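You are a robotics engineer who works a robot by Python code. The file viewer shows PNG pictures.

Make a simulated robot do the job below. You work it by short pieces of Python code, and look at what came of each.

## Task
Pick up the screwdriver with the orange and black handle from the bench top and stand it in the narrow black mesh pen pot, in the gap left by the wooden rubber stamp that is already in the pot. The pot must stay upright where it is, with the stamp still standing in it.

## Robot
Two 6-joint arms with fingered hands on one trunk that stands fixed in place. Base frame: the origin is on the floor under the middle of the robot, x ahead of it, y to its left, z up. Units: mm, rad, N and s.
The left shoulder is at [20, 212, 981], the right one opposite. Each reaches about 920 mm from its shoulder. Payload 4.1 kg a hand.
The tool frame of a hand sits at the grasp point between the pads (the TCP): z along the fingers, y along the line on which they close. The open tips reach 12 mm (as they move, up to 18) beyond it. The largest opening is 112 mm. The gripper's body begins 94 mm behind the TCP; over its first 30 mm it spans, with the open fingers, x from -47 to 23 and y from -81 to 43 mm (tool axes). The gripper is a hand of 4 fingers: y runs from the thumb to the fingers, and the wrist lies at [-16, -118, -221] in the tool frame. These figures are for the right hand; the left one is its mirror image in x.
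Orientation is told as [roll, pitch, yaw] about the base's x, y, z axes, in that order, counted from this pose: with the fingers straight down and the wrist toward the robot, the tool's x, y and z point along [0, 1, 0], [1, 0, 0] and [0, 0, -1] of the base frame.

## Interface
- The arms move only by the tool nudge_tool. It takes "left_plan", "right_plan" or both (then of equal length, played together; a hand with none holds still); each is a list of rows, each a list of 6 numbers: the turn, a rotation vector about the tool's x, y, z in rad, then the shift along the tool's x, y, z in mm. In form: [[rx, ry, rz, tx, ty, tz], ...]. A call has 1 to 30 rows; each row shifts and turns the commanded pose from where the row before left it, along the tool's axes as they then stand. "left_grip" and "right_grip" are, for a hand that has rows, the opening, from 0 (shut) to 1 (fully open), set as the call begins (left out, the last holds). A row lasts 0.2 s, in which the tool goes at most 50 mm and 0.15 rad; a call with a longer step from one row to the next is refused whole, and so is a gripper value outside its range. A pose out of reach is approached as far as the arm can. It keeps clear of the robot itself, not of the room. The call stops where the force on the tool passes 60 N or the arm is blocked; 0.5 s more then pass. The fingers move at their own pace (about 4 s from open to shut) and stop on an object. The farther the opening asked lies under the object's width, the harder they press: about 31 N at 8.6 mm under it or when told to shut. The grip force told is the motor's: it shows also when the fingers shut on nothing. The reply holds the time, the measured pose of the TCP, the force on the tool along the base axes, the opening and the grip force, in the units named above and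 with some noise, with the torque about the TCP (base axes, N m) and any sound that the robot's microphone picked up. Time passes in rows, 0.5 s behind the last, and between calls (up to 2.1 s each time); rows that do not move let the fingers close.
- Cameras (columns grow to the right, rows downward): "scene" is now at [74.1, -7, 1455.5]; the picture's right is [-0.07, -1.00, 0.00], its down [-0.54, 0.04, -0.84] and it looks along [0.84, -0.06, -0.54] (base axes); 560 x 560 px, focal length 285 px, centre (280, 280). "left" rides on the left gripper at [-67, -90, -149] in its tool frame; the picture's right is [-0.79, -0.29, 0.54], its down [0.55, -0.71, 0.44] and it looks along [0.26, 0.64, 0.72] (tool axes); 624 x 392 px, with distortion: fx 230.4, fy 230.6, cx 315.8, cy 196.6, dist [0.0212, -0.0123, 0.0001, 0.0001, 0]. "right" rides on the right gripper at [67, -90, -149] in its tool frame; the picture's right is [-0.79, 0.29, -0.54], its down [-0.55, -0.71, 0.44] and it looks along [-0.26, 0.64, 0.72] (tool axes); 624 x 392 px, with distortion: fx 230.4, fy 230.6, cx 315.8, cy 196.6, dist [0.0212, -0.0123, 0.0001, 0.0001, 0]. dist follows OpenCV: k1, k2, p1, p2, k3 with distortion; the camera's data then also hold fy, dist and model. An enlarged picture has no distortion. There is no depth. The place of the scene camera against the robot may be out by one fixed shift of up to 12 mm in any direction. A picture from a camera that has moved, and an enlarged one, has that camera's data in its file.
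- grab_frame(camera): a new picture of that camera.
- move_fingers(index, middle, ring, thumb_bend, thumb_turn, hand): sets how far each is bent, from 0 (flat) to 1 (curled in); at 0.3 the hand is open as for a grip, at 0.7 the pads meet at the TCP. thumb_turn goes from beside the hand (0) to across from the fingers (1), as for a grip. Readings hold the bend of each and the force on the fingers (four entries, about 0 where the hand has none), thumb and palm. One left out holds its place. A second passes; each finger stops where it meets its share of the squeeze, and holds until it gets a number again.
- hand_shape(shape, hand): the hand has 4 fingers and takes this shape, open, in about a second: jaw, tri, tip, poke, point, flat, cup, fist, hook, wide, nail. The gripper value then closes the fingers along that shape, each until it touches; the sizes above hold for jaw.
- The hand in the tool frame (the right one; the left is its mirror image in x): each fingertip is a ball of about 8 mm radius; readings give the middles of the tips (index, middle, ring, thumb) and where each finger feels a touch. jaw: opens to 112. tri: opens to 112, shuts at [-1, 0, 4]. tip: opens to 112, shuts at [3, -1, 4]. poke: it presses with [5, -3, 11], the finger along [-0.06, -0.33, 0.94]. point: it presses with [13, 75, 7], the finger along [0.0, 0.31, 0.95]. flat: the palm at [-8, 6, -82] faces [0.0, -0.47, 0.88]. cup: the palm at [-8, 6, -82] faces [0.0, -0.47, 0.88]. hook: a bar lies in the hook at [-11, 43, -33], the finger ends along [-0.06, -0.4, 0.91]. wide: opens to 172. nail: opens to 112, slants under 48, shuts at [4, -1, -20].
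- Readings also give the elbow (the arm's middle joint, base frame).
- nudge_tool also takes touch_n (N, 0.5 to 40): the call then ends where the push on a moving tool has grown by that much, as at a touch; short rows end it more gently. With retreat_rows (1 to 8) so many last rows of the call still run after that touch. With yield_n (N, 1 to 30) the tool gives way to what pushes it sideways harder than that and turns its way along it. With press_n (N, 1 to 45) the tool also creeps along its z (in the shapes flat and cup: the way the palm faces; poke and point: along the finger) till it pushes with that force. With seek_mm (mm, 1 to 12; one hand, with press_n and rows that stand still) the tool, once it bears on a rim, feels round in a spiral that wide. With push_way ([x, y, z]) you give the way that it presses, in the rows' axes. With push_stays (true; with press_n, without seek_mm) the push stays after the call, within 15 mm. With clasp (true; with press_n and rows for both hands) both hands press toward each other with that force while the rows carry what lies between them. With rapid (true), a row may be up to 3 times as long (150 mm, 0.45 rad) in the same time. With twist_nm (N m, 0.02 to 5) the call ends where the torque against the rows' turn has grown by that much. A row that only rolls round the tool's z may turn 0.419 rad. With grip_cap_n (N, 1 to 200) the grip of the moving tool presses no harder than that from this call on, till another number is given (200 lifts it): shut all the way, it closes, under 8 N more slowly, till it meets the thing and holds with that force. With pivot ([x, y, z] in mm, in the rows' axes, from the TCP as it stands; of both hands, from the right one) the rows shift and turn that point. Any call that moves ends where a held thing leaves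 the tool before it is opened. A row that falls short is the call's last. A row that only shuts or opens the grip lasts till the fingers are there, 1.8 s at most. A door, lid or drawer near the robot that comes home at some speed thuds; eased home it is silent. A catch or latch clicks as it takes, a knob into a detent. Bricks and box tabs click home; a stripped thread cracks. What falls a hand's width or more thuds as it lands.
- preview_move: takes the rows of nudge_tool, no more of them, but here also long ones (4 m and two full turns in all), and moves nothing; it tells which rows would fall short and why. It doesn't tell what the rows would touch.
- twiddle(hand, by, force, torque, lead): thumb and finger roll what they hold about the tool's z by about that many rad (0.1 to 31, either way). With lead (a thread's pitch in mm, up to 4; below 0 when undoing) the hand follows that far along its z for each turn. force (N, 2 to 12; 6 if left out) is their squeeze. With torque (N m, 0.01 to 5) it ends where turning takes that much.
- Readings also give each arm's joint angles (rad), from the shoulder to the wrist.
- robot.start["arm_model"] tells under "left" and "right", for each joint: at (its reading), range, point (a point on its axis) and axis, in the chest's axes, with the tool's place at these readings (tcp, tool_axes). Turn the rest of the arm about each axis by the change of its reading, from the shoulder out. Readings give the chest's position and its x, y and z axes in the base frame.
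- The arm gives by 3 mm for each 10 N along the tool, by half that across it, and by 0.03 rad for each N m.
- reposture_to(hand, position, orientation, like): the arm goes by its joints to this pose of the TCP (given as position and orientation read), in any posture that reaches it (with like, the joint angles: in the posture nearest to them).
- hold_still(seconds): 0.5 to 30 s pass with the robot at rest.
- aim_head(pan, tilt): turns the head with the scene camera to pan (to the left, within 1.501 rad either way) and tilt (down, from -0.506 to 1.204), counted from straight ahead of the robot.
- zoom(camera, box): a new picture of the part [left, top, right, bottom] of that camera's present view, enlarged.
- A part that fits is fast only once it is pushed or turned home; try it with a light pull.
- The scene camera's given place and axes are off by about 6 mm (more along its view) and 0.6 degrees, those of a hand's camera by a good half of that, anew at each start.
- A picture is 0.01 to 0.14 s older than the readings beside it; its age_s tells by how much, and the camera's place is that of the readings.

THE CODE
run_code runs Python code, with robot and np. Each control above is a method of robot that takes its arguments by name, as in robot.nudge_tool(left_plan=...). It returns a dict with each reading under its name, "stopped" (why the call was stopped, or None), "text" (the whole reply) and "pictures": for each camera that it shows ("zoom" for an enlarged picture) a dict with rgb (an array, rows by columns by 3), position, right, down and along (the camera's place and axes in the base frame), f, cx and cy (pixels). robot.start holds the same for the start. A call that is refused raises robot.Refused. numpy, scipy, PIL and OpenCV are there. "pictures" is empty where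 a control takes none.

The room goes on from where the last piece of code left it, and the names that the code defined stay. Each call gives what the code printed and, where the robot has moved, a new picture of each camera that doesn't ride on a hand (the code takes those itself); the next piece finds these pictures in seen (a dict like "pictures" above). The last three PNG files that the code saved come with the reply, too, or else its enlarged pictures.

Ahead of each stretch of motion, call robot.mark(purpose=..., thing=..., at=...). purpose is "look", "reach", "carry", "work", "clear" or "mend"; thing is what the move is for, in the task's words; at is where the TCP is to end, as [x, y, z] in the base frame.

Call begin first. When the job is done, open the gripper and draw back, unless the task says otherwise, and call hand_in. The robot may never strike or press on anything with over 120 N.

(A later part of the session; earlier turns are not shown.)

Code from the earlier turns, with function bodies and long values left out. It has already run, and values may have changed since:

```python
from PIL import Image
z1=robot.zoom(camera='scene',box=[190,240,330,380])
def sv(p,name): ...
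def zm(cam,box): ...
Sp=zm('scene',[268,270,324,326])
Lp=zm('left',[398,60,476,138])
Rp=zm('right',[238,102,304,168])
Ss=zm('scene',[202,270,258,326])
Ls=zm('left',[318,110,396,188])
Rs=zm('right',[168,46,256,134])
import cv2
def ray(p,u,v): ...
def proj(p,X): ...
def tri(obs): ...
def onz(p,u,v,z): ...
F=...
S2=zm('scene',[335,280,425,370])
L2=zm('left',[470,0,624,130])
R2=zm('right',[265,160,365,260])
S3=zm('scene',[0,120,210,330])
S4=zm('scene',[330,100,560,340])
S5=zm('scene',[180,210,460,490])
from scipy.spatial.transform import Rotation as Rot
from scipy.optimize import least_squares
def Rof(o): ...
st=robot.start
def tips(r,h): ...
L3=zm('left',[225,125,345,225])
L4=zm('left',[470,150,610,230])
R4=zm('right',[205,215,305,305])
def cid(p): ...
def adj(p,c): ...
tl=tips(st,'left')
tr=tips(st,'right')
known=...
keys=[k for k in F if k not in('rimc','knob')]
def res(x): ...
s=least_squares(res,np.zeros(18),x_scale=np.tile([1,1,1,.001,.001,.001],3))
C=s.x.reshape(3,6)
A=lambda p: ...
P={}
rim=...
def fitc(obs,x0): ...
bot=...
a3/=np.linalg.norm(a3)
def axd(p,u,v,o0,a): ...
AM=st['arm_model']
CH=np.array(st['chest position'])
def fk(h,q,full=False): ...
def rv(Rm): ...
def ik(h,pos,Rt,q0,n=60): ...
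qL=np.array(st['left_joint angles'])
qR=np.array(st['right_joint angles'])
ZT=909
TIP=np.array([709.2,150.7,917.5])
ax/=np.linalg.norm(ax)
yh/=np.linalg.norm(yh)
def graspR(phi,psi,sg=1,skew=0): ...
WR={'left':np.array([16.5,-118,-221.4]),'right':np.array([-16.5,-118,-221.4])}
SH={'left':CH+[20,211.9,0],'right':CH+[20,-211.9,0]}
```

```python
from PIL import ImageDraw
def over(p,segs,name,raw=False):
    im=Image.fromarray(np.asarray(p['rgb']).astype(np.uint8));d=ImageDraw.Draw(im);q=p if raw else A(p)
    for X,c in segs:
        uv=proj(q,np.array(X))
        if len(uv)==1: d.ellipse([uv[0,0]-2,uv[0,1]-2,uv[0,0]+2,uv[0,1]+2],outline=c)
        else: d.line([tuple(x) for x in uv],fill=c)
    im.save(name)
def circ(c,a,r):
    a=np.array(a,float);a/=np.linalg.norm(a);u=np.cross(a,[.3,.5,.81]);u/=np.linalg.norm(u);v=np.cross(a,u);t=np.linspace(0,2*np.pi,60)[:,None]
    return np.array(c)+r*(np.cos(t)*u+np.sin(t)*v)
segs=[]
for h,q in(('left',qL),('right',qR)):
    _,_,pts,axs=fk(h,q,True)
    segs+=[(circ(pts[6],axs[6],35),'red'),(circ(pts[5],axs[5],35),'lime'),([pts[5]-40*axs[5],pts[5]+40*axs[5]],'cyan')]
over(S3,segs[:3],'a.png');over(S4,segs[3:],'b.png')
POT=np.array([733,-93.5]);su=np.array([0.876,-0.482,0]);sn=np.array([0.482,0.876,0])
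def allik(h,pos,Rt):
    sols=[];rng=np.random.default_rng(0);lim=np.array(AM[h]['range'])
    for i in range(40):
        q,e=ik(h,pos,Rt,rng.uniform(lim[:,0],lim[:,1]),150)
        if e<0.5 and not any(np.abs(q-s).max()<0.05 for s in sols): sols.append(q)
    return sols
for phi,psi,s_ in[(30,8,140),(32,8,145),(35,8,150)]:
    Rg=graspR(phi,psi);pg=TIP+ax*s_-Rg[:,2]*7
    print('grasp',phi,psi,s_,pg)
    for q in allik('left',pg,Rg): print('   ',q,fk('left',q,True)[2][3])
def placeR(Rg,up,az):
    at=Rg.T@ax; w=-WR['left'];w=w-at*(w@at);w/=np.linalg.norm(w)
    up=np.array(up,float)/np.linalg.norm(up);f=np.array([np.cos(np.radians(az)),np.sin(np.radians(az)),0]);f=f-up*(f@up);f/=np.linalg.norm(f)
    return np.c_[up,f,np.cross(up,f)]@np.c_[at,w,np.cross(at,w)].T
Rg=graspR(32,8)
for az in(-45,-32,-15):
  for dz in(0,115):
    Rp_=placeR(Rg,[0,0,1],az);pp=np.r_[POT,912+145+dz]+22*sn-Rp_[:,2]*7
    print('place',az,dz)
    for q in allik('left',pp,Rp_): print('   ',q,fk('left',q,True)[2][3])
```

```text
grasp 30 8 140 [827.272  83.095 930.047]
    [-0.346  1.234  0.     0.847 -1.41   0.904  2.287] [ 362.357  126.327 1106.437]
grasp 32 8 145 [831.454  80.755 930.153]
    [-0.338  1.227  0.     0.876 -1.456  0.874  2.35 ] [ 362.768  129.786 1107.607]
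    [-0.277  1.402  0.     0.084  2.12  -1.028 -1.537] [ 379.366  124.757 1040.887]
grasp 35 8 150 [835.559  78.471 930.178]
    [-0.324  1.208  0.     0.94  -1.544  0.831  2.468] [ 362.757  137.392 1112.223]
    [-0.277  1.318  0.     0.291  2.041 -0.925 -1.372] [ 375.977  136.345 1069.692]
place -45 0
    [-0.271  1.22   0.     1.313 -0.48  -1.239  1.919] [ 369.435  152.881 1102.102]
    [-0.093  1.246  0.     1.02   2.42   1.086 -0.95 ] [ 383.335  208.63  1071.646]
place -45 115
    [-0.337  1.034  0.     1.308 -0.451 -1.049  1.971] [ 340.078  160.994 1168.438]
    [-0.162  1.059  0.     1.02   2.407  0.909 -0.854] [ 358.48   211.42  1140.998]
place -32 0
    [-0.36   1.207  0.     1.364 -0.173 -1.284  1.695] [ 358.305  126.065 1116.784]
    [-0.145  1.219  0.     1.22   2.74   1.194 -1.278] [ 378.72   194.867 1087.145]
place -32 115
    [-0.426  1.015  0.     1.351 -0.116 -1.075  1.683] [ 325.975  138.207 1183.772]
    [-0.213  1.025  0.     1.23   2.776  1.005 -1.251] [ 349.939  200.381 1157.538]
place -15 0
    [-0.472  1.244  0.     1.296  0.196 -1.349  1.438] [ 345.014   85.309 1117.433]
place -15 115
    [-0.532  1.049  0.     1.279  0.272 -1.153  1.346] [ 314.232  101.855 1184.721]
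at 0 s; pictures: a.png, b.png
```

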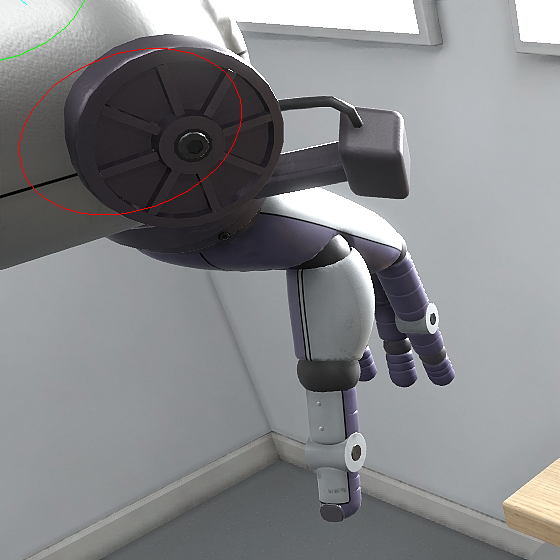

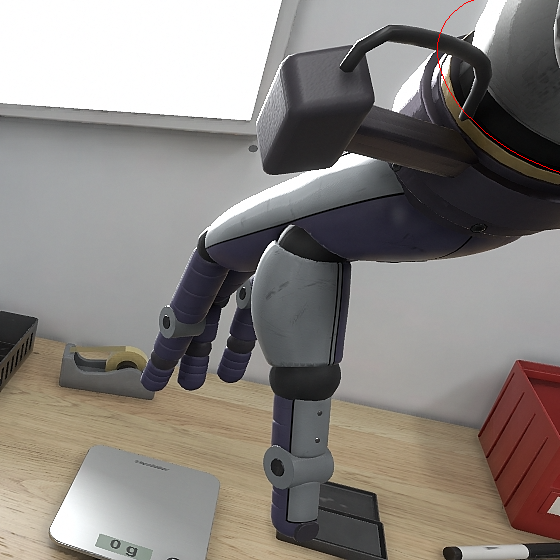

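```python
def pose(r,h='left'): return np.array(r[h+'_position'],float),Rof(r[h+'_orientation'])
def rows_of(p0,Ra,poses):
    out=[]
    for p,Rb in poses:
        out.append([float(v) for v in np.r_[rv(Ra.T@Rb),Ra.T@(p-p0)]]);p0,Ra=p,Rb
    return out
def line(p0,Ra,p1,Rb,n,ease=True,via=None):
    w=rv(Ra.T@Rb);out=[]
    for i in range(1,n+1):
        t=i/n
        if ease:t=t*t*(3-2*t)
        p=p0+(p1-p0)*t if via is None else (1-t)**2*p0+2*t*(1-t)*via+t*t*p1
        out.append((p,Ra@Rot.from_rotvec(w*t).as_matrix()))
    return out
def show(r):
    for k in('stopped','time','left_position','left_orientation','left_wrist_force','left_torque','left_gripper_width','left_grip_force','left_bend','left_finger forces','left_fingertips','left_joint angles'): print(k,r.get(k))
    for k in r:
        if k not in st: print(k,r[k])
Rg=graspR(30,10);S_G=143
H=TIP+ax*S_G
ft=np.array([[-8.5,24.5,8],[11,24.5,8],[30,20.5,3.5],[0,-24.5,7]])
pg=H-Rg[:,2]*7.5;pg[2]=933.5
print(Rg,pg);W=pg+ft@Rg.T
print(np.c_[(W-TIP)@ax,(W-TIP)@yh,(W-TIP)@np.cross(ax,yh),W[:,2]])
ppre=pg-Rg[:,2]*45+[0,0,12]
p0,Ra=pose(st)
path=line(p0,Ra,ppre,Rg,18,via=ppre-Rg[:,2]*190)
q=qL
for p,Rb in path+[(pg,Rg)]:
    q,e=ik('left',p,Rb,q);print(p,q,round(e,2))
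print(robot.preview_move(left_plan=rows_of(p0,Ra,path+[(pg,Rg),(pg+ax*5,Rg)]))['text'])
```

```text
[[-0.69   0.477  0.544]
 [ 0.489  0.862 -0.135]
 [-0.533  0.173 -0.828]] [829.509  81.507 933.5  ]
[[150.752  23.465  10.938 935.66 ]
 [133.864  25.158   1.336 925.259]
 [115.16   22.192  -4.876 918.156]
 [142.891 -24.203  -0.904 923.455]]
[ 437.383  166.336 1220.926] [-0.694  0.067  0.     1.581 -0.69   1.217  0.739] 0.05
[ 450.852  163.619 1216.664] [-0.676  0.09   0.     1.578 -0.705  1.186  0.77 ] 0.0
[ 471.537  159.433 1209.789] [-0.65   0.127  0.     1.572 -0.731  1.14   0.821] 0.0
[ 497.848  154.086 1200.422] [-0.619  0.176  0.     1.564 -0.767  1.084  0.894] 0.0
[ 528.169  147.887 1188.67 ] [-0.587  0.235  0.     1.552 -0.817  1.024  0.99 ] 0.01
[ 560.932  141.139 1174.664] [-0.554  0.302  0.     1.535 -0.88   0.967  1.108] 0.01
[ 594.684  134.125 1158.585] [-0.523  0.375  0.     1.514 -0.955  0.916  1.246] 0.01
[ 628.131  127.101 1140.688] [-0.494  0.453  0.     1.487 -1.04   0.876  1.398] 0.02
[ 660.177  120.287 1121.316] [-0.468  0.535  0.     1.452 -1.128  0.851  1.558] 0.03
[ 689.944  113.866 1100.911] [-0.446  0.618  0.     1.409 -1.212  0.84   1.716] 0.03
[ 716.776  107.984 1080.018] [-0.427  0.702  0.     1.358 -1.285  0.842  1.862] 0.04
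[ 740.239  102.748 1059.279] [-0.412  0.784  0.     1.3   -1.345  0.854  1.992] 0.04
[ 760.092   98.23  1039.426] [-0.401  0.862  0.     1.238 -1.388  0.872  2.1  ] 0.04
[ 776.258   94.475 1021.264] [-0.393  0.933  0.     1.174 -1.418  0.892  2.186] 0.04
[ 788.771   91.51  1005.647] [-0.387  0.996  0.     1.114 -1.436  0.912  2.251] 0.03
[797.716  89.352 993.456] [-0.383  1.046  0.     1.062 -1.445  0.928  2.294] 0.02
[803.148  88.023 985.554] [-0.381  1.079  0.     1.025 -1.449  0.94   2.319] 0.01
[805.006  87.564 982.755] [-0.38   1.091  0.     1.012 -1.45   0.943  2.328] 0.04
[829.509  81.507 933.5  ] [-0.351  1.249  0.     0.827 -1.442  0.922  2.29 ] 0.04
every row is in reach
left fingertips at the last pose, as now bent (base frame): [[874.0, 128.0, 949.0], [858.0, 140.0, 937.0], [840.0, 151.0, 928.0], [804.0, 24.0, 922.0]]
at 0 s; pictures: scene
```

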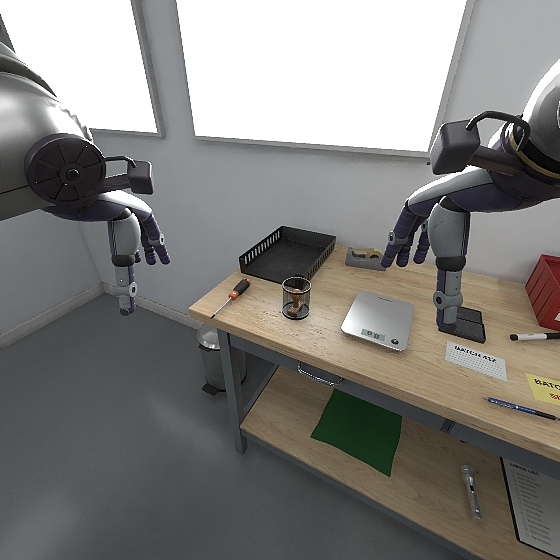

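```python
_,_,pts,axs=fk('left',q,True);print('wrist',pts[5],'forearm end',pts[5]-62*axs[5],'cap',pts[5]-105*axs[5])
assert np.linalg.norm((pts[5]-105*axs[5])[:2]-POT)>90
cmd=[p0,Ra]
def go(poses,**kw):
    r=robot.nudge_tool(left_plan=rows_of(cmd[0],cmd[1],poses),**kw)
    if r['stopped']: cmd[0],cmd[1]=pose(r)
    else: cmd[0],cmd[1]=poses[-1]
    show(r);pm,Rm=pose(r);print('err',pm-poses[-1][0],rv(Rm@poses[-1][1].T));return r
robot.mark(purpose='reach',thing='screwdriver with the orange and black handle',at=[float(v) for v in pg])
r=go(path,left_grip=0.6)
L5=robot.grab_frame(camera='left')['pictures']['left'];sv(L5,'a.png')
R5=zm('right',[168,30,288,150]);sv(R5,'b.png')
S6=zm('scene',[190,240,290,340]);sv(S6,'c.png')
```

```text
wrist [ 641.165   17.509 1087.44 ] forearm end [ 610.507    1.612 1035.948] cap [ 589.243   -9.413 1000.235]
stopped None
time 4.0
left_position [805.0, 89.0, 983.0]
left_orientation [-0.568, -0.175, 1.063]
left_wrist_force [0.9, 0.0, 0.0]
left_torque [0.0, -0.02, 0.01]
left_gripper_width 67.6
left_grip_force 0.0
left_bend [0.46, 0.46, 0.46, 0.46, 1.0]
left_finger forces [0.1, 0.0, 0.0, 0.0, 0.1, 0.1]
left_fingertips [[-10.2, 41.2, 5.4], [11.1, 41.3, 4.2], [31.8, 41.7, -0.4], [-0.5, -43.0, 3.3]]
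left_joint angles [-0.379, 1.094, 0.0, 0.998, -1.44, 0.944, 2.309]
left joints allow a turn about the tool's z of [1.047, -0.175]
err [-0.006  1.436  0.245] [ 0.003  0.003 -0.002]
a.png (392, 624, 3) {'position': array([ 727.7,   -0.5, 1126.3]), 'right': array([ 0.702, -0.708, -0.076]), 'down': array([-0.486, -0.399, -0.777]), 'along': array([ 0.52 ,  0.583, -0.624]), 'f': 230.4, 'cx': 315.8, 'cy': 196.6, 'fy': 230.6, 'dist': array([ 0.021, -0.012,  0.   ,  0.   ,  0.   ]), 'model': 'radial', 'age_s': 0.047}
b.png (388, 624, 3) {'position': array([ 253.7, -118.5, 1405. ]), 'right': array([ 0.289, -0.793,  0.537]), 'down': array([-0.71 , -0.554, -0.435]), 'along': array([ 0.642, -0.255, -0.723]), 'f': 752.3, 'cx': 596.6, 'cy': 539.5, 'age_s': 0.021}
c.png (560, 560, 3) {'position': array([  74.1,   -7. , 1455.5]), 'right': array([-0.068, -0.998,  0.   ]), 'down': array([-0.538,  0.036, -0.842]), 'along': array([ 0.84 , -0.057, -0.539]), 'f': 1596.1, 'cx': 504.0, 'cy': 224.0, 'age_s': 0.044}
at 4 s; pictures: scene, a.png, b.png, c.png
```

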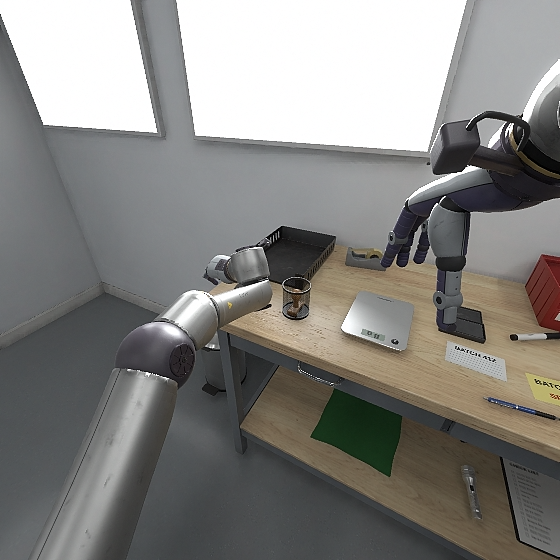

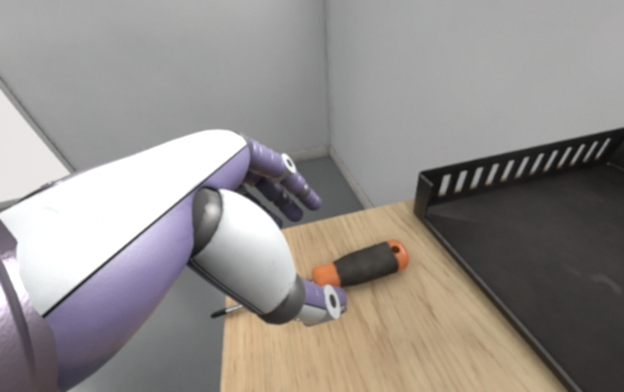

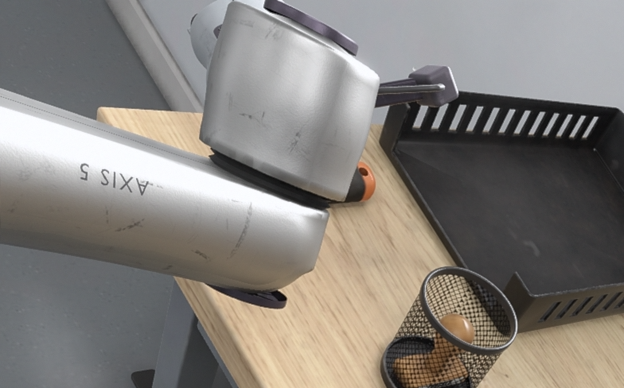

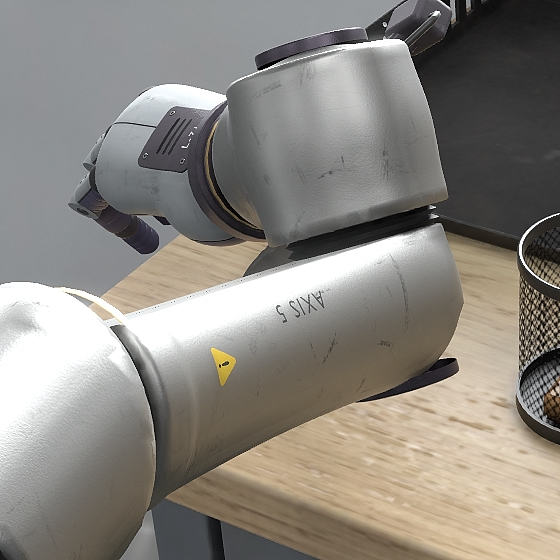

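```python
r_pre=r
L6=zm('left',[205,215,420,335]);sv(L6,'a.png')
L7=zm('left',[400,150,480,230]);sv(L7,'b.png')
for k in('tip','black','neck','hole'): print(k,proj(L6,P[k]))
qn=np.array(r['left_joint angles']);_,_,pts,axs=fk('left',qn,True)
segs=[(circ(pts[5]+o*axs[5],axs[5],40),'lime') for o in(-32,32)]+[(circ(pts[6],axs[6],32),'red'),([pts[5]-100*axs[5],pts[5]+40*axs[5]],'cyan')]
over(S6,segs,'c.png')
```

```text
a.png (388, 624, 3) {'position': array([ 727.7,   -0.5, 1126.3]), 'right': array([ 0.702, -0.708, -0.076]), 'down': array([-0.486, -0.399, -0.777]), 'along': array([ 0.52 ,  0.583, -0.624]), 'f': 671.4, 'cx': 321.4, 'cy': -32.7, 'age_s': 0.047}
b.png (388, 624, 3) {'position': array([ 727.7,   -0.5, 1126.3]), 'right': array([ 0.702, -0.708, -0.076]), 'down': array([-0.486, -0.399, -0.777]), 'along': array([ 0.52 ,  0.583, -0.624]), 'f': 1124.0, 'cx': -290.3, 'cy': 226.1, 'age_s': 0.047}
tip [[-12.974 324.405]]
black [[ 43.819 306.059]]
neck [[300.857 221.663]]
hole [[546.293 123.871]]
at 4 s; pictures: a.png, b.png, c.png
```

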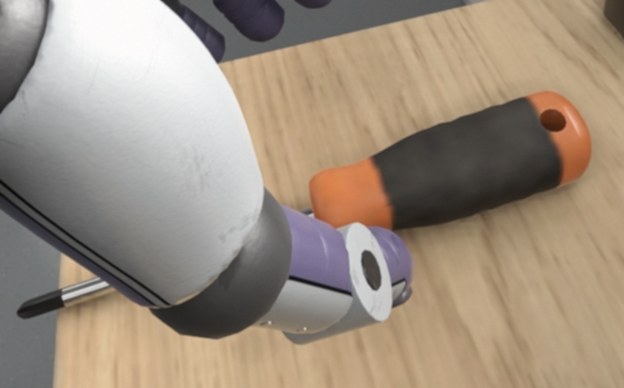

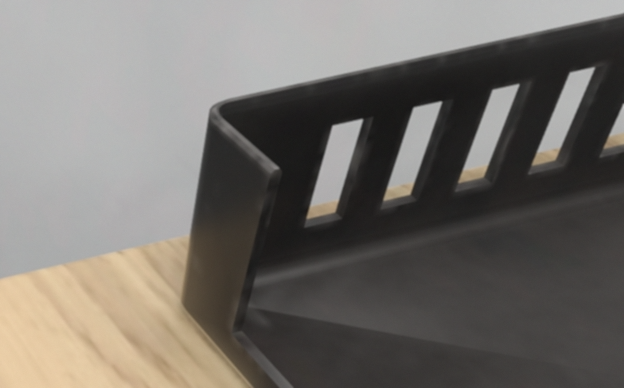

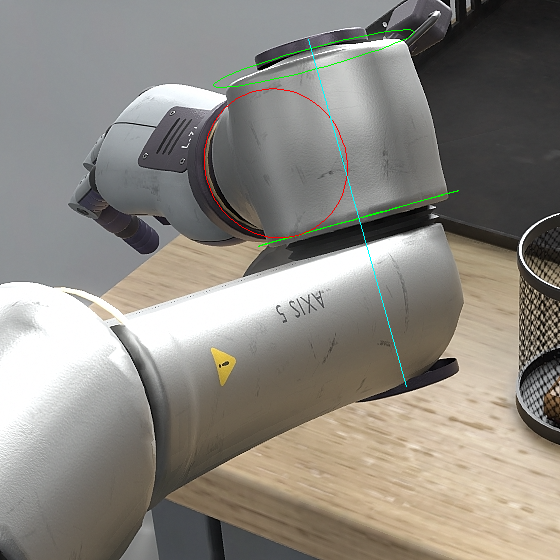

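```python
def cid(p):
    if np.asarray(p['rgb']).shape[0]==560: return 0
    return 2 if np.linalg.norm(p['position']-Rp['position'])<15 else 1
def adj(p,c):
    q=dict(p);B=np.c_[p['right'],p['down'],p['along']];Rm=Rot.from_rotvec(B@c[3:]).as_matrix();q['position']=p['position']+B@c[:3]
    for k in('right','down','along'): q[k]=Rm@p[k]
    return q
F['tip']=F['tip'][:3]+[(L6,17,313)];F['black']=F['black'][:3]+[(L6,62,298)];F['hole']=F['hole'][:3]+[(L6,553,120)]
F['tray2']=[(L7,216,105),(Rs,498,46),(z1['pictures']['zoom'],194,70)]
F['tray3']=[(L7,277,169),(Rs,516,75),(z1['pictures']['zoom'],217,79)]
keys=[k for k in F if k not in('rimc','knob')]
def res(x):
    C=x.reshape(3,6);r=[]
    for k in keys:
        o=[(adj(p,C[cid(p)]),u,v) for p,u,v in F[k]]
        X,_=tri(o)
        for p,u,v in o:
            d=(X-p['position'])@p['along'];r+=list((proj(p,X)[0]-[u,v])/p['f']*d/0.6)
    for p,u,v,X in known:
        q=adj(p,C[cid(p)]);d=(X-q['position'])@q['along']
        r+=list((proj(q,X)[0]-[u,v])/p['f']*d/2.5)
    r+=list(C[0,:3]/8)+list(C[0,3:]/0.007)
    for i in(1,2): r+=list(C[i,:3]/2.5)+list(C[i,3:]/0.004)
    return np.array(r)
s=least_squares(res,np.zeros(18),x_scale=np.tile([1,1,1,.001,.001,.001],3));C=s.x.reshape(3,6);print(C,s.cost)
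for k,o in F.items():
    P[k],e=tri([(A(p),u,v) for p,u,v in o]);print(k,P[k],e)
print('rim',fitc(rim,[728,-90,1010,38]));print('bot',fitc(bot,[728,-90,920,38]))
a3=P['neck']-P['tip'];a3/=np.linalg.norm(a3);print(a3)
sil=[(Rs,[(333,161),(337,209),(356,161),(364,206),(395,152),(400,209),(440,150),(448,205),(470,178)]),(Ls,[(287,178),(335,180),(290,148),(336,150),(286,115),(343,115),(289,60),(347,60)]),(Ss,[(308,205),(365,264),(345,151),(420,220),(403,95),(476,166)]),(L6,[(325,169),(370,157),(394,230),(440,122),(470,215),(527,97),(560,187),(590,135)])]
for p,l in sil: print(np.array([axd(p,u,v,P['tip'],a3) for u,v in l]).T)
```

```text
[[-2.701 10.08   6.131  0.001 -0.001 -0.003]
 [ 2.377 -0.922  0.362 -0.004  0.001  0.001]
 [ 0.037 -2.183  4.476 -0.006  0.007  0.   ]] 19.52715165555375
tip [718.646 152.785 906.75 ] [0.323 0.268 0.529 0.147]
black [731.671 143.933 909.128] [0.337 0.552 0.5   0.323]
neck [808.723 101.711 911.31 ] [0.172 0.074 0.127]
hole [881.967  55.515 932.311] [0.074 0.113 0.215 0.234]
traycorner [ 859.    -106.158  966.112] [0.353 0.164 0.405]
rimc [ 734.523  -95.102 1001.906] [0.261 0.28  0.13 ]
knob [738.972 -95.704 970.298] [1.425 1.534 0.185]
d1 [ 636.986 -266.823  918.383] [0.462 0.188 0.291]
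d2 [ 603.855 -316.464  919.65 ] [0.543 0.933 0.759]
d3 [ 584.335 -304.396  919.865] [0.379 0.327 0.384]
d4 [ 616.253 -253.779  919.062] [0.116 0.384 0.37 ]
T [ 582.59  -332.295  921.897] [0.272 0.802 0.757]
c1 [ 712.136 -173.369  253.816] [0.213 0.035 0.202]
c2 [ 545.147 -449.845  251.213] [0.353 0.189 0.399]
tray2 [977.175  83.508 965.355] [0.28  0.569 0.425]
tray3 [968.12   63.02  960.985] [0.535 0.509 0.176]
rim (array([740.438, -96.006, 998.519,  39.345]), np.float64(1.6344140254597335))
bot (array([743.543, -95.73 , 899.352,  39.9  ]), np.float64(1.0557607935231914))
[ 0.869 -0.493  0.044]
[[113.9 109.3 129.4 128.3 158.2 153.6 192.3 190.8 212.5]
 [ 13.9 -13.6  13.3 -13.2  17.4 -16.7  17.4 -16.8  -0.9]]
[[111.2 110.5 131.6 130.7 154.4 154.8 194.2 194.3]
 [ 12.9 -13.2  12.4 -13.   15.8 -15.9  16.3 -16.8]]
[[130.8 129.6 157.8 159.  193.4 193.5]
 [ 13.1 -13.2  17.2 -16.2  17.1 -17.3]]
[[110.9 127.8 128.  156.5 155.3 191.3 189.9 208.8]
 [ 13.9  13.1 -12.7  17.4 -16.   16.6 -16.7  -3.2]]
at 4 s; pictures: none, as the robot has not moved
```

```python
ZT=899.2;TIP=np.array([718.3,152.7,907.0]);ax=np.array([0.869,-0.492,0.045]);ax/=np.linalg.norm(ax);yh=np.cross([0,0,1],ax);yh/=np.linalg.norm(yh)
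POT=np.array([741.5,-96]);ZR=998.5
ft=np.array([[-8.5,24.5,5],[11,23,4],[30,20.5,0],[0,-24,3.5]])
for phi,psi,s_ in[(30,10,143),(31,10,145),(32,10,145),(32,12,147),(33,10,147)]:
    Rg=graspR(phi,psi);pg=TIP+ax*s_-Rg[:,2]*4;W=ft@Rg.T;pg[2]=ZT+9.5-W[:,2].min();W+=pg
    q,e=ik('left',pg,Rg,qn,200);print(phi,psi,s_,pg,q,e)
    print(np.c_[(W-TIP)@ax,(W-TIP)@yh,(W-TIP)@np.cross(ax,yh),W[:,2]].T)
    print(robot.preview_move(left_plan=rows_of(cmd[0],cmd[1],[(pg,Rg),(pg+ax*3,Rg)]))['text'])
```

```text
30 10 143 [840.445  82.854 921.071] [-0.343  1.339  0.     0.659 -1.385  0.927  2.189] 0.07416591805914126
[[151.055 133.668 115.213 142.944]
 [ 23.54   23.606  22.192 -23.711]
 [ 11.898   2.888  -3.49    0.57 ]
 [925.686 915.903 908.7   914.004]]
every row is in reach
left fingertips at the last pose, as now bent (base frame): [[872.0, 112.0, 931.0], [857.0, 122.0, 920.0], [841.0, 134.0, 913.0], [824.0, 45.0, 912.0]]
31 10 145 [842.136  81.904 921.502] [-0.339  1.327  0.     0.693 -1.413  0.909  2.231] 0.04495214290788841
[[153.012 135.782 117.436 144.954]
 [ 23.516  23.634  22.276 -23.71 ]
 [ 12.411   3.104  -3.59    0.944]
 [926.287 916.214 908.7   914.469]]
every row is in reach
left fingertips at the last pose, as now bent (base frame): [[873.0, 111.0, 931.0], [859.0, 121.0, 921.0], [842.0, 133.0, 913.0], [825.0, 44.0, 913.0]]
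32 10 145 [842.089  81.938 921.929] [-0.332  1.298  0.     0.763 -1.459  0.886  2.301] 0.10756681914646811
[[152.971 135.904 117.671 144.967]
 [ 23.493  23.663  22.36  -23.709]
 [ 13.01    3.408  -3.601   1.405]
 [926.883 916.523 908.7   914.929]]
every row is in reach
left fingertips at the last pose, as now bent (base frame): [[873.0, 111.0, 932.0], [859.0, 121.0, 921.0], [843.0, 133.0, 913.0], [825.0, 44.0, 913.0]]
32 12 147 [843.771  80.852 921.122] [-0.333  1.31   0.     0.762 -1.506  0.898  2.324] 0.11685685997494691
[[154.931 137.864 119.632 146.928]
 [ 23.204  23.709  22.652 -23.564]
 [ 12.951   3.361  -3.689  -0.294]
 [926.912 916.564 908.7   913.32 ]]
every row is in reach
left fingertips at the last pose, as now bent (base frame): [[875.0, 109.0, 932.0], [860.0, 120.0, 922.0], [845.0, 132.0, 913.0], [827.0, 43.0, 911.0]]
33 10 147 [843.781  80.987 922.351] [-0.328  1.29   0.     0.785 -1.486  0.871  2.338] 0.08609067746280742
[[154.922 138.024 119.91  146.977]
 [ 23.47   23.691  22.443 -23.708]
 [ 13.513   3.62   -3.702   1.771]
 [927.474 916.829 908.7   915.386]]
every row is in reach
left fingertips at the last pose, as now bent (base frame): [[875.0, 110.0, 932.0], [860.0, 120.0, 921.0], [845.0, 132.0, 913.0], [827.0, 43.0, 914.0]]
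at 4 s; pictures: scene
```

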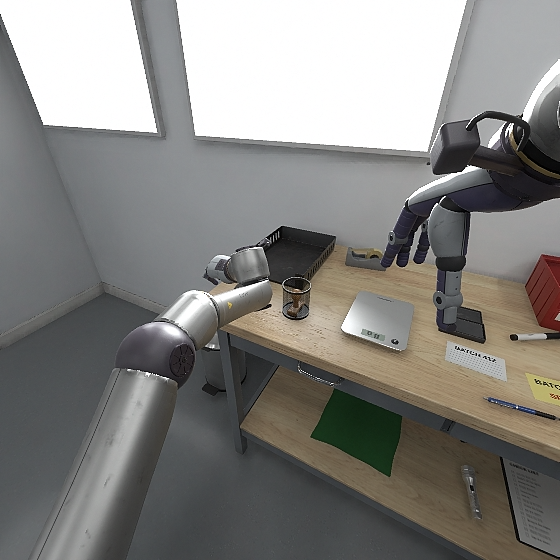

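```python
S_G=145;Rg=graspR(30,13);pg=TIP+ax*S_G-Rg[:,2]*4;W=ft@Rg.T;pg[2]=ZT+9.5-W[:,2].min();pg[1]-=0.7
q,e=ik('left',pg,Rg,qn,200);print(pg,q,e);assert e<0.5 and q[3]>0.58
robot.mark(purpose='reach',thing='screwdriver with the orange and black handle',at=[float(v) for v in pg])
r=go(line(cmd[0],cmd[1],pg,Rg,8,ease=False,via=pg+[-9,1.5,28]),left_grip=0.48,touch_n=5)
L8=robot.grab_frame(camera='left')['pictures']['left'];sv(L8,'a.png')
L9=zm('left',[240,150,420,290]);over(L9,[([t],'red') for t in tips(r,'left')]+[([TIP+ax*100,TIP+ax*210],'cyan')],'b.png')
W=tips(r,'left');print(np.c_[(W-TIP)@ax,(W-TIP)@yh,(W-TIP)@np.cross(ax,yh),W[:,2]].T)
```

```text
[842.097  81.014 919.863] [-0.345  1.349  0.     0.678 -1.462  0.939  2.238] 0.05682801521076307
stopped None
time 7.5
left_position [842.1, 83.2, 921.2]
left_orientation [-0.572, -0.22, 1.071]
left_wrist_force [0.4, 0.7, 2.5]
left_torque [-0.11, 0.09, 0.0]
left_gripper_width 52.4
left_grip_force 0.0
left_bend [0.51, 0.51, 0.51, 0.5, 1.0]
left_finger forces [0.1, 0.0, 0.0, 0.0, 2.6, 0.0]
left_fingertips [[-8.8, 33.8, 4.3], [11.0, 35.1, 5.4], [32.1, 34.8, -0.6], [-1.2, -34.6, 2.9]]
left_joint angles [-0.346, 1.358, 0.0, 0.648, -1.44, 0.944, 2.213]
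left_touch [None, None, None, [2.7, -51.8, -14.9]]
left joints allow a turn about the tool's z of [1.047, 0.0]
err [0.003 2.186 1.337] [-0.007  0.001  0.004]
a.png (392, 624, 3) {'position': array([ 760. ,  -13.9, 1061. ]), 'right': array([ 0.709, -0.7  , -0.088]), 'down': array([-0.466, -0.371, -0.803]), 'along': array([ 0.53 ,  0.61 , -0.589]), 'f': 230.4, 'cx': 315.8, 'cy': 196.6, 'fy': 230.6, 'dist': array([ 0.021, -0.012,  0.   ,  0.   ,  0.   ]), 'model': 'radial', 'age_s': 0.02}
[[152.064 135.472 114.207 145.139]
 [ 33.395  36.958  37.734 -32.817]
 [ 15.867   5.525   0.188  -1.632]
 [929.697 918.618 912.329 911.904]]
at 7 s; pictures: scene, a.png, b.png
```

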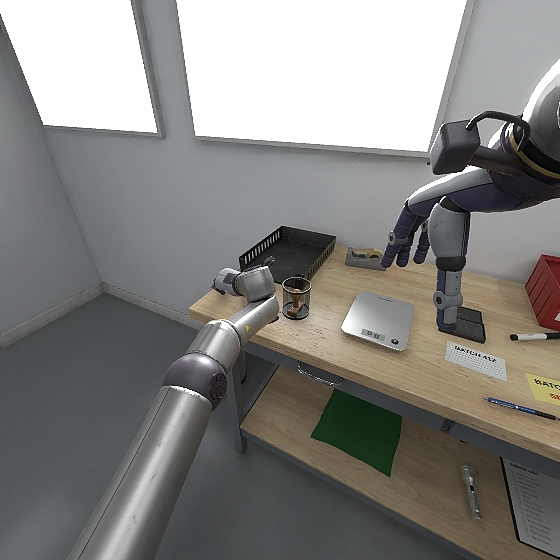

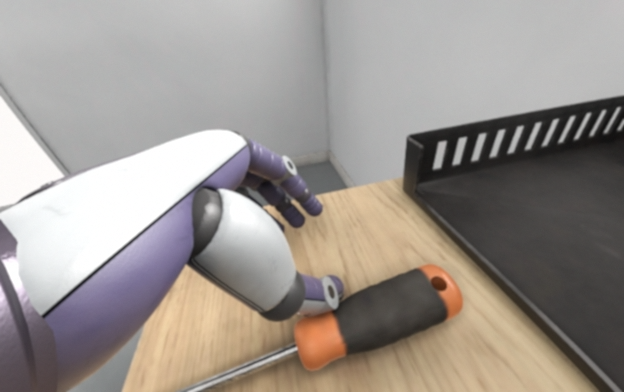

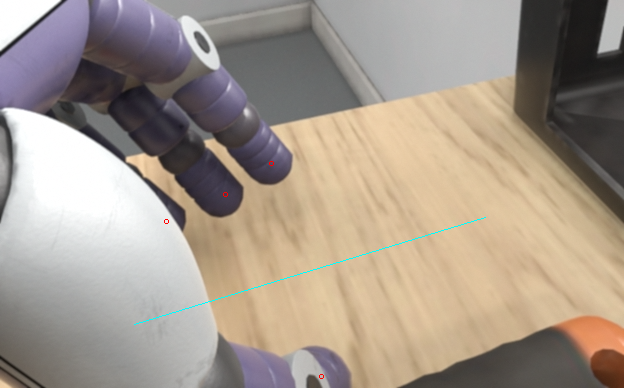

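```python
r_dn=r;print(r['text'])
L10=zm('left',[270,250,480,390]);sv(L10,'a.png')
R10=zm('right',[168,30,308,170]);sv(R10,'b.png')
S10=zm('scene',[200,230,330,360]);over(S10,[(circ(np.r_[POT,ZR],[0,0,1],39.5),'lime')],'c.png')
print(onz(A(L8),438,283,932.3),onz(A(L8),299,349,911.3),onz(A(L8),195,389,909))
```

```text
time: 7.5
left_position: [842.1, 83.2, 921.2]
left_orientation: [-0.572, -0.22, 1.071]
left_wrist_force: [0.4, 0.7, 2.5]
left_torque: [-0.11, 0.09, 0.0]
left_gripper_width: 52.4
left_grip_force: 0.0
left_shape: jaw
left_bend: [0.51, 0.51, 0.51, 0.5, 1.0]
left_finger forces: [0.1, 0.0, 0.0, 0.0, 2.6, 0.0]
left_fingertips: [[-8.8, 33.8, 4.3], [11.0, 35.1, 5.4], [32.1, 34.8, -0.6], [-1.2, -34.6, 2.9]]
left_touch: [-, -, -, [2.7, -51.8, -14.9]]
left_joint angles: [-0.346, 1.358, 0.0, 0.648, -1.44, 0.944, 2.213]
left_elbow: [368.3, 112.9, 1064.7]
right_position: [346.0, -185.2, 1256.3]
right_orientation: [-0.001, 0.001, -0.001]
right_wrist_force: [-0.3, 0.7, -0.3]
right_torque: [-0.02, -0.02, -0.01]
right_gripper_width: 111.9
right_grip_force: 0.1
right_shape: jaw
right_bend: [0.3, 0.3, 0.3, 0.3, 0.97]
right_finger forces: [0.0, 0.0, 0.0, 0.0, 0.0, 0.0]
right_fingertips: [[11.9, 62.7, 3.8], [-10.4, 64.4, 3.8], [-33.5, 64.7, 0.2], [0.8, -63.8, 1.6]]
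right_joint angles: [-0.888, -0.113, 0.0, 1.635, -0.7, 1.44, 0.801]
right_elbow: [16.9, -342.1, 1329.2]
left joints allow a turn about the tool's z of: [1.047, 0.0]
chest position: [0.5, -0.4, 980.7]
chest axes: [[1.0, 0.0, 0.0001], [0.0, 1.0, 0.0], [-0.0001, 0.0, 1.0]]
head pan, tilt: [-0.068, 0.569]
a.png (388, 624, 3) {'position': array([ 760. ,  -13.9, 1061. ]), 'right': array([ 0.709, -0.7  , -0.088]), 'down': array([-0.466, -0.371, -0.803]), 'along': array([ 0.53 ,  0.61 , -0.589]), 'f': 644.9, 'cx': 147.9, 'cy': -148.1, 'age_s': 0.02}
b.png (388, 624, 3) {'position': array([ 253.6, -118.4, 1405.1]), 'right': array([ 0.289, -0.793,  0.537]), 'down': array([-0.71 , -0.554, -0.435]), 'along': array([ 0.642, -0.255, -0.723]), 'f': 644.5, 'cx': 528.1, 'cy': 462.2, 'age_s': 0.028}
[862.396  -1.205 932.3  ] [785.196  40.931 911.3  ] [733.725  68.74  909.   ]
at 7 s; pictures: a.png, b.png, c.png
```

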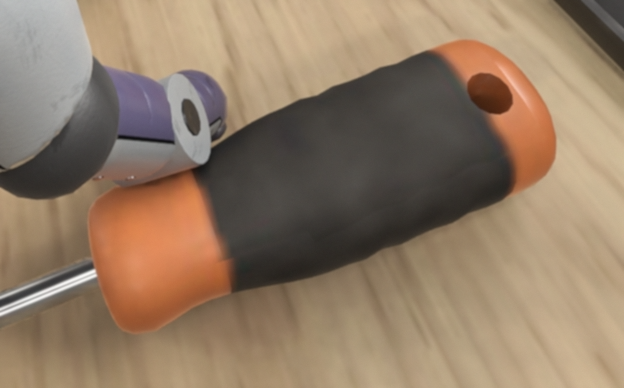

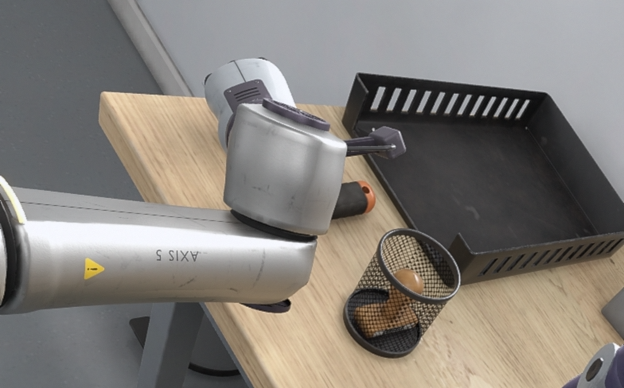

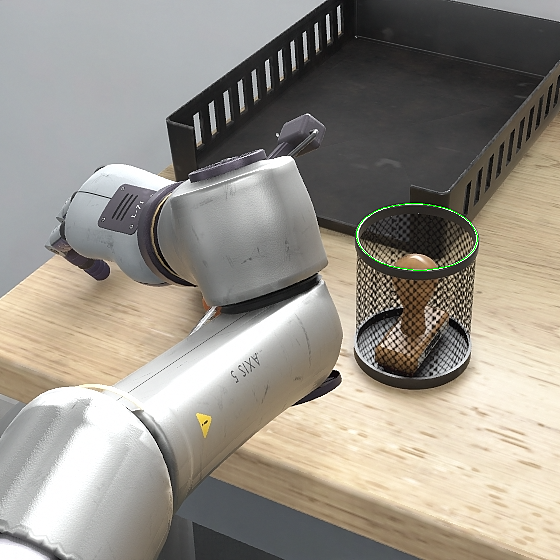

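```python
hole=tri([(A(L10),490,93),(A(R10),365,189)]);print(hole)
neck=onz(A(L10),97,273,911.3);sh=onz(A(L8),195,389,908.7);print(neck,sh)
def setaxis(neck,d):
    global ax,yh,TIP
    d=np.array(d[:2])/np.linalg.norm(d[:2]);ax=np.r_[d,0.045];ax/=np.linalg.norm(ax);yh=np.cross([0,0,1],ax);yh/=np.linalg.norm(yh);TIP=neck-103.5*ax
setaxis(neck,neck-sh);print(TIP,ax)
print(np.array([axd(L10,u,v,TIP,ax) for u,v in[(140,333),(231,293),(300,100),(350,264),(430,50),(513,193),(553,125)]]).T)
def capsules(q):
    p,Rm,pts,axs=fk('left',q,True);T=lambda v:p+Rm@np.array(v,float)
    fe=pts[5]-62.6*axs[5]
    return {'housing':(pts[5]+10*axs[5],pts[5]-80*axs[5],46),'wrist':(pts[5],pts[6],38),'base':(pts[6],T([14,-30,-115]),40),'palm':(T([14,-30,-115]),T([12,25,-85]),38),'fore':(fe,pts[4],36),'cam':(T([-67,-90,-149]),T([-70,-100,-160]),24),'thumb':(T([0,-40,-90]),T([0,-50,-45]),20)}
def clear(q):
    out={}
    for k,(a,b,rad) in capsules(q).items():
        X=a+(b-a)*np.linspace(0,1,15)[:,None]
        dp=np.hypot(np.maximum(np.linalg.norm(X[:,:2]-POT,axis=1)-40,0),np.maximum(X[:,2]-ZR,0)).min()-rad
        dt=np.hypot(np.maximum(-(X[:,:2]-E0)@En,0),np.maximum(X[:,2]-ZT,0)).min()-rad
        out[k]=(int(dp),int(dt))
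    return out
E0=onz(A(S5),200,274,ZT)[:2];E1=onz(A(S5),18,197,ZT)[:2];En=np.array([(E1-E0)[1],-(E1-E0)[0]]);En/=np.linalg.norm(En);print(E0,En)
for phi,psi in[(30,10),(30,12),(31,11)]:
    Rg=graspR(phi,psi);pg=TIP+ax*S_G-Rg[:,2]*4;W=ft@Rg.T;pg[2]=ZT+9.5-W[:,2].min()
    q,e=ik('left',pg,Rg,qn,200);print(pg,q,e,clear(q))
```

```text
(array([859.657,  -1.283, 935.538]), array([0.78, 0.78]))
[784.849  41.871 911.3  ] [733.669  68.905 908.7  ]
[693.424  90.163 906.647] [ 0.883 -0.467  0.045]
[[109.  128.7 158.2 154.1 193.1 194.  211.6]
 [-12.5 -12.1  17.6 -15.3  18.1 -14.9  -5.9]]
[602.024 -39.694] [ 0.834 -0.552]
[819.324  22.98  921.069] [-0.446  1.47   0.     0.436 -1.305  1.065  2.126] 0.20148230733126868 {'housing': (52, 64), 'wrist': (32, 99), 'base': (25, 64), 'palm': (35, 52), 'fore': (62, 88), 'cam': (42, 141), 'thumb': (26, 30)}
[819.269  22.875 920.267] [-0.444  1.429  0.     0.556 -1.385  1.054  2.217] 0.15709727380727748 {'housing': (53, 56), 'wrist': (28, 94), 'base': (22, 62), 'palm': (32, 51), 'fore': (66, 81), 'cam': (37, 136), 'thumb': (25, 27)}
[819.248  22.961 921.1  ] [-0.438  1.382  0.     0.654 -1.409  1.023  2.288] 0.0956935001118102 {'housing': (57, 57), 'wrist': (31, 95), 'base': (25, 62), 'palm': (35, 51), 'fore': (70, 82), 'cam': (39, 138), 'thumb': (25, 29)}
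at 7 s; pictures: none, as the robot has not moved
```

```python
TIP=TIP+yh*0.0
S_G=145;Rg=graspR(32,12);pg=TIP+ax*S_G-Rg[:,2]*4;W=ft@Rg.T;pg[2]=ZT+10-W[:,2].min();pg[1]-=1.0
ph=pg+[-12,3,38]
pa=cmd[0]+[-10,0,40]
def bez(pts,Ra,Rb,n,ease=True):
    from math import comb
    w=rv(Ra.T@Rb);out=[];m=len(pts)-1
    for i in range(1,n+1):
        t=i/n
        if ease:t=t*t*(3-2*t)
        out.append((sum(comb(m,k)*(1-t)**(m-k)*t**k*np.array(pts[k],float) for k in range(m+1)),Ra@Rot.from_rotvec(w*t).as_matrix()))
    return out
path=bez([cmd[0],cmd[0]+[-7,12,45],cmd[0]+[-22,-15,62],ph],cmd[1],Rg,10)
q=np.array(r['left_joint angles']);th=np.array([-1,-40,3])
for p,Rb in path+[(pg,Rg)]:
    q,e=ik('left',p,Rb,q,200);w=p+Rb@th-TIP;print(p,q,round(e,2),min(v[0] for v in clear(q).values()),'thumb',round(w@yh,1),round(w@np.cross(ax,yh),1));assert e<0.5
print(robot.preview_move(left_plan=rows_of(cmd[0],cmd[1],path+[(pg,Rg)]))['text'])
robot.mark(purpose='mend',thing='screwdriver with the orange and black handle',at=[float(v) for v in pg])
r=go(path,left_grip=0.58)
L11=robot.grab_frame(camera='left')['pictures']['left'];sv(L11,'a.png')
L12=zm('left',[190,200,430,350]);over(L12,[([TIP,TIP+ax*210],'cyan')],'b.png')
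```

```text
[841.491  81.931 923.577] [-0.346  1.341  0.     0.684 -1.46   0.94   2.236] 0.04 51 thumb 23.3 -0.1
[839.665  83.521 932.982] [-0.349  1.316  0.     0.708 -1.459  0.944  2.239] 0.09 60 thumb 23.8 9.4
[836.543  83.583 944.991] [-0.357  1.287  0.     0.736 -1.455  0.95   2.244] 0.13 70 thumb 22.4 21.6
[832.171  80.277 956.485] [-0.369  1.261  0.     0.763 -1.452  0.961  2.252] 0.13 79 thumb 17.4 33.3
[826.857  72.88  964.958] [-0.386  1.242  0.     0.787 -1.45   0.975  2.267] 0.12 75 thumb 8.4 41.9
[821.153  61.996 969.012] [-0.406  1.233  0.     0.807 -1.451  0.991  2.291] 0.12 63 thumb -3.9 46.1
[815.737  49.336 968.654] [-0.425  1.233  0.     0.824 -1.454  1.006  2.319] 0.13 49 thumb -17.7 45.8
[811.262  37.272 965.299] [-0.441  1.24   0.     0.833 -1.458  1.018  2.345] 0.11 37 thumb -30.4 42.4
[808.263  28.359 961.397] [-0.453  1.249  0.     0.837 -1.461  1.026  2.364] 0.06 27 thumb -39.7 38.5
[807.173  24.942 959.62 ] [-0.457  1.254  0.     0.837 -1.462  1.029  2.372] 0.01 24 thumb -43.2 36.7
[819.173  21.942 921.62 ] [-0.434  1.355  0.     0.734 -1.471  1.01   2.367] 0.03 23 thumb -40.3 -1.8
every row is in reach
left fingertips at the last pose, as now bent (base frame): [[842.0, 48.0, 932.0], [830.0, 58.0, 920.0], [813.0, 69.0, 912.0], [805.0, -8.0, 913.0]]
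stopped None
time 10.0
left_position [808.1, 25.3, 961.7]
left_orientation [-0.606, -0.209, 1.1]
left_wrist_force [-0.1, -0.3, -0.6]
left_torque [0.01, 0.02, -0.01]
left_gripper_width 65.2
left_grip_force 0.0
left_bend [0.47, 0.47, 0.47, 0.46, 1.0]
left_finger forces [0.0, 0.0, 0.0, 0.1, 0.1, 0.1]
left_fingertips [[-10.1, 40.3, 3.7], [10.4, 40.6, 5.1], [31.3, 40.4, 0.4], [0.1, -40.8, 2.5]]
left_joint angles [-0.457, 1.257, 0.0, 0.827, -1.461, 1.033, 2.37]
left joints allow a turn about the tool's z of [1.222, 0.0]
err [0.927 0.358 2.08 ] [-0.001 -0.001  0.005]
a.png (392, 624, 3) {'position': array([ 723.9,  -69.3, 1099.1]), 'right': array([ 0.725, -0.687, -0.048]), 'down': array([-0.433, -0.401, -0.807]), 'along': array([ 0.535,  0.606, -0.588]), 'f': 230.4, 'cx': 315.8, 'cy': 196.6, 'fy': 230.6, 'dist': array([ 0.021, -0.012,  0.   ,  0.   ,  0.   ]), 'model': 'radial', 'age_s': 0.03}
at 10 s; pictures: scene, a.png, b.png
```

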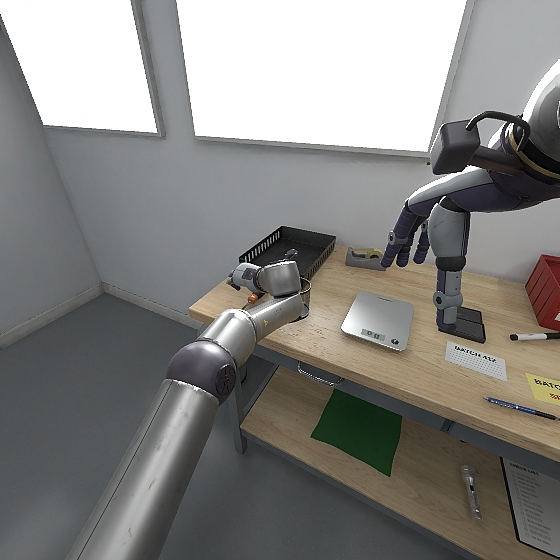

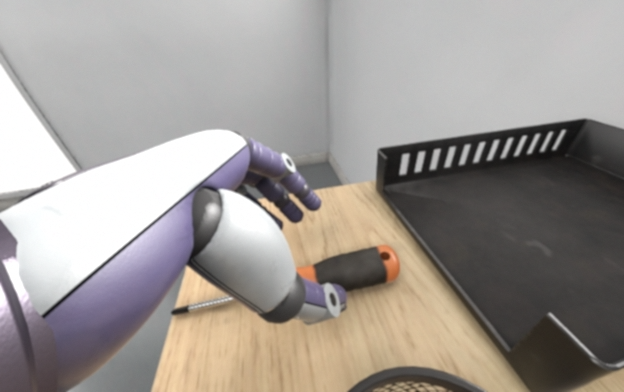

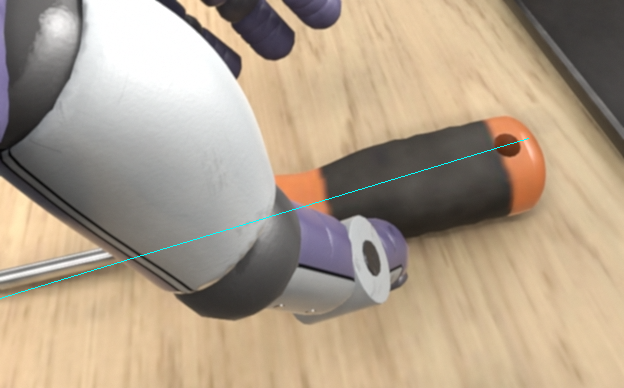

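```python
L13=zm('left',[160,225,410,335]);sv(L13,'a.png')
t_=onz(A(L11),171,313,907);s1=onz(A(L12),2,280,908.5);s2=onz(A(L12),105,256,909.5)
h1=onz(A(L12),497.5,168.5,915.5);h2=onz(A(L12),507,145,932.5)
print(t_,s1,s2,h1,h2, tri([(A(L11),549,313)]+[(A(p),u,v) for p,u,v in F['traycorner']]))
R11=zm('right',[188,50,308,170]);over(R11,[(circ(np.r_[POT,ZR],[0,0,1],39.5),'lime')],'b.png')
```

```text
a.png (388, 624, 3) {'position': array([ 723.9,  -69.3, 1099.1]), 'right': array([ 0.725, -0.687, -0.048]), 'down': array([-0.433, -0.401, -0.807]), 'along': array([ 0.535,  0.606, -0.588]), 'f': 578.6, 'cx': 388.3, 'cy': -13.8, 'age_s': 0.03}
[699.08  95.67 907.  ] [712.777  86.613 908.5  ] [741.473  68.966 909.5  ] [859.593  -6.994 915.5  ] [857.704  -9.673 932.5  ] (array([ 859.138, -106.412,  966.14 ]), array([0.772, 0.574, 0.217, 0.375]))
at 10 s; pictures: a.png, b.png
```

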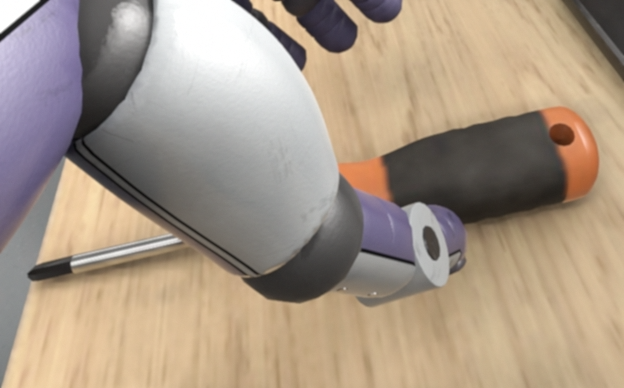

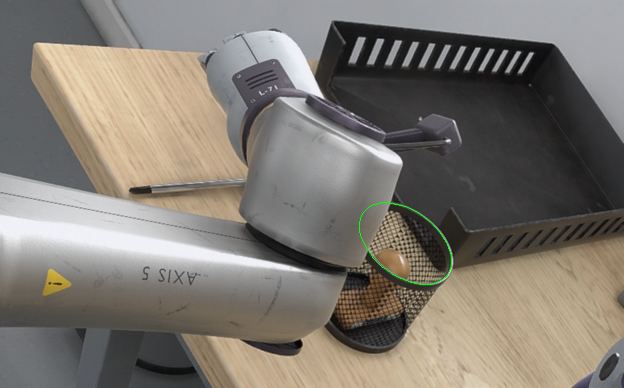

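```python
t_,e=tri([(A(L13),27,273),(A(R11),128,190)]);print(t_,e)
t_=onz(A(L13),27,273,907);print(t_)
d=h1-t_;d[2]=0;d/=np.linalg.norm(d)
ax=np.r_[d[:2],0.045];ax/=np.linalg.norm(ax);yh=np.cross([0,0,1],ax);yh/=np.linalg.norm(yh);TIP=h1-192*ax;print(TIP,ax)
Rg=graspR(31,12);pg=TIP+ax*S_G-Rg[:,2]*4;W=ft@Rg.T;pg[2]=ZT+9.3-W[:,2].min();pg[1]-=0.8
q,e=ik('left',pg,Rg,qn,200);print(pg,q,e,clear(q));assert e<0.5 and q[3]>0.58 and min(v[0] for v in clear(q).values())>18
robot.mark(purpose='reach',thing='screwdriver with the orange and black handle',at=[float(v) for v in pg])
r=go(line(cmd[0],cmd[1],pg,Rg,5,ease=False,via=pg+[-4,1.5,20]),left_grip=0.5,touch_n=4)
L14=robot.grab_frame(camera='left')['pictures']['left'];sv(L14,'a.png')
L15=zm('left',[240,150,420,290]);over(L15,[([t],'red') for t in tips(r,'left')]+[([TIP+ax*100,TIP+ax*210],'cyan')],'b.png')
W=tips(r,'left');print(np.c_[(W-TIP)@ax,(W-TIP)@yh,(W-TIP)@np.cross(ax,yh),W[:,2]].T)
```

```text
[699.304  97.253 907.09 ] [0.346 0.346]
[699.213  96.895 907.   ]
[698.611  97.286 906.869] [ 0.838 -0.543  0.045]
[817.944  18.336 920.496] [-0.417  1.285  0.     0.875 -1.526  0.924  2.394] 0.05589622242862097 {'housing': (68, 55), 'wrist': (37, 93), 'base': (29, 61), 'palm': (37, 51), 'fore': (86, 79), 'cam': (36, 136), 'thumb': (23, 27)}
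stopped None
time 12.1
left_position [817.1, 17.6, 921.4]
left_orientation [-0.585, -0.213, 1.006]
left_wrist_force [0.0, 0.2, 1.6]
left_torque [-0.09, 0.07, -0.03]
left_gripper_width 55.4
left_grip_force 0.0
left_bend [0.5, 0.5, 0.5, 0.5, 1.0]
left_finger forces [0.0, 0.0, 0.0, 0.0, 2.3, 0.0]
left_fingertips [[-9.0, 36.1, 4.5], [11.4, 37.3, 3.9], [32.7, 35.9, -0.2], [-0.2, -36.2, 3.2]]
left_joint angles [-0.421, 1.292, 0.0, 0.86, -1.52, 0.93, 2.382]
left_touch [None, None, None, [5.2, -38.9, 11.5]]
left joints allow a turn about the tool's z of [1.047, 0.0]
err [-0.844 -0.736  0.904] [ 0.004 -0.     0.001]
a.png (392, 624, 3) {'position': array([ 729.4,  -70.2, 1059.9]), 'right': array([ 0.66 , -0.747, -0.071]), 'down': array([-0.483, -0.35 , -0.802]), 'along': array([ 0.574,  0.565, -0.593]), 'f': 230.4, 'cx': 315.8, 'cy': 196.6, 'fy': 230.6, 'dist': array([ 0.021, -0.012,  0.   ,  0.   ,  0.   ]), 'model': 'radial', 'age_s': 0.022}
[[153.304 135.487 115.102 145.104]
 [ 32.664  35.939  36.134 -37.281]
 [ 16.478   7.002  -0.541  -2.146]
 [930.222 919.954 911.503 911.248]]
at 12 s; pictures: scene, a.png, b.png
```

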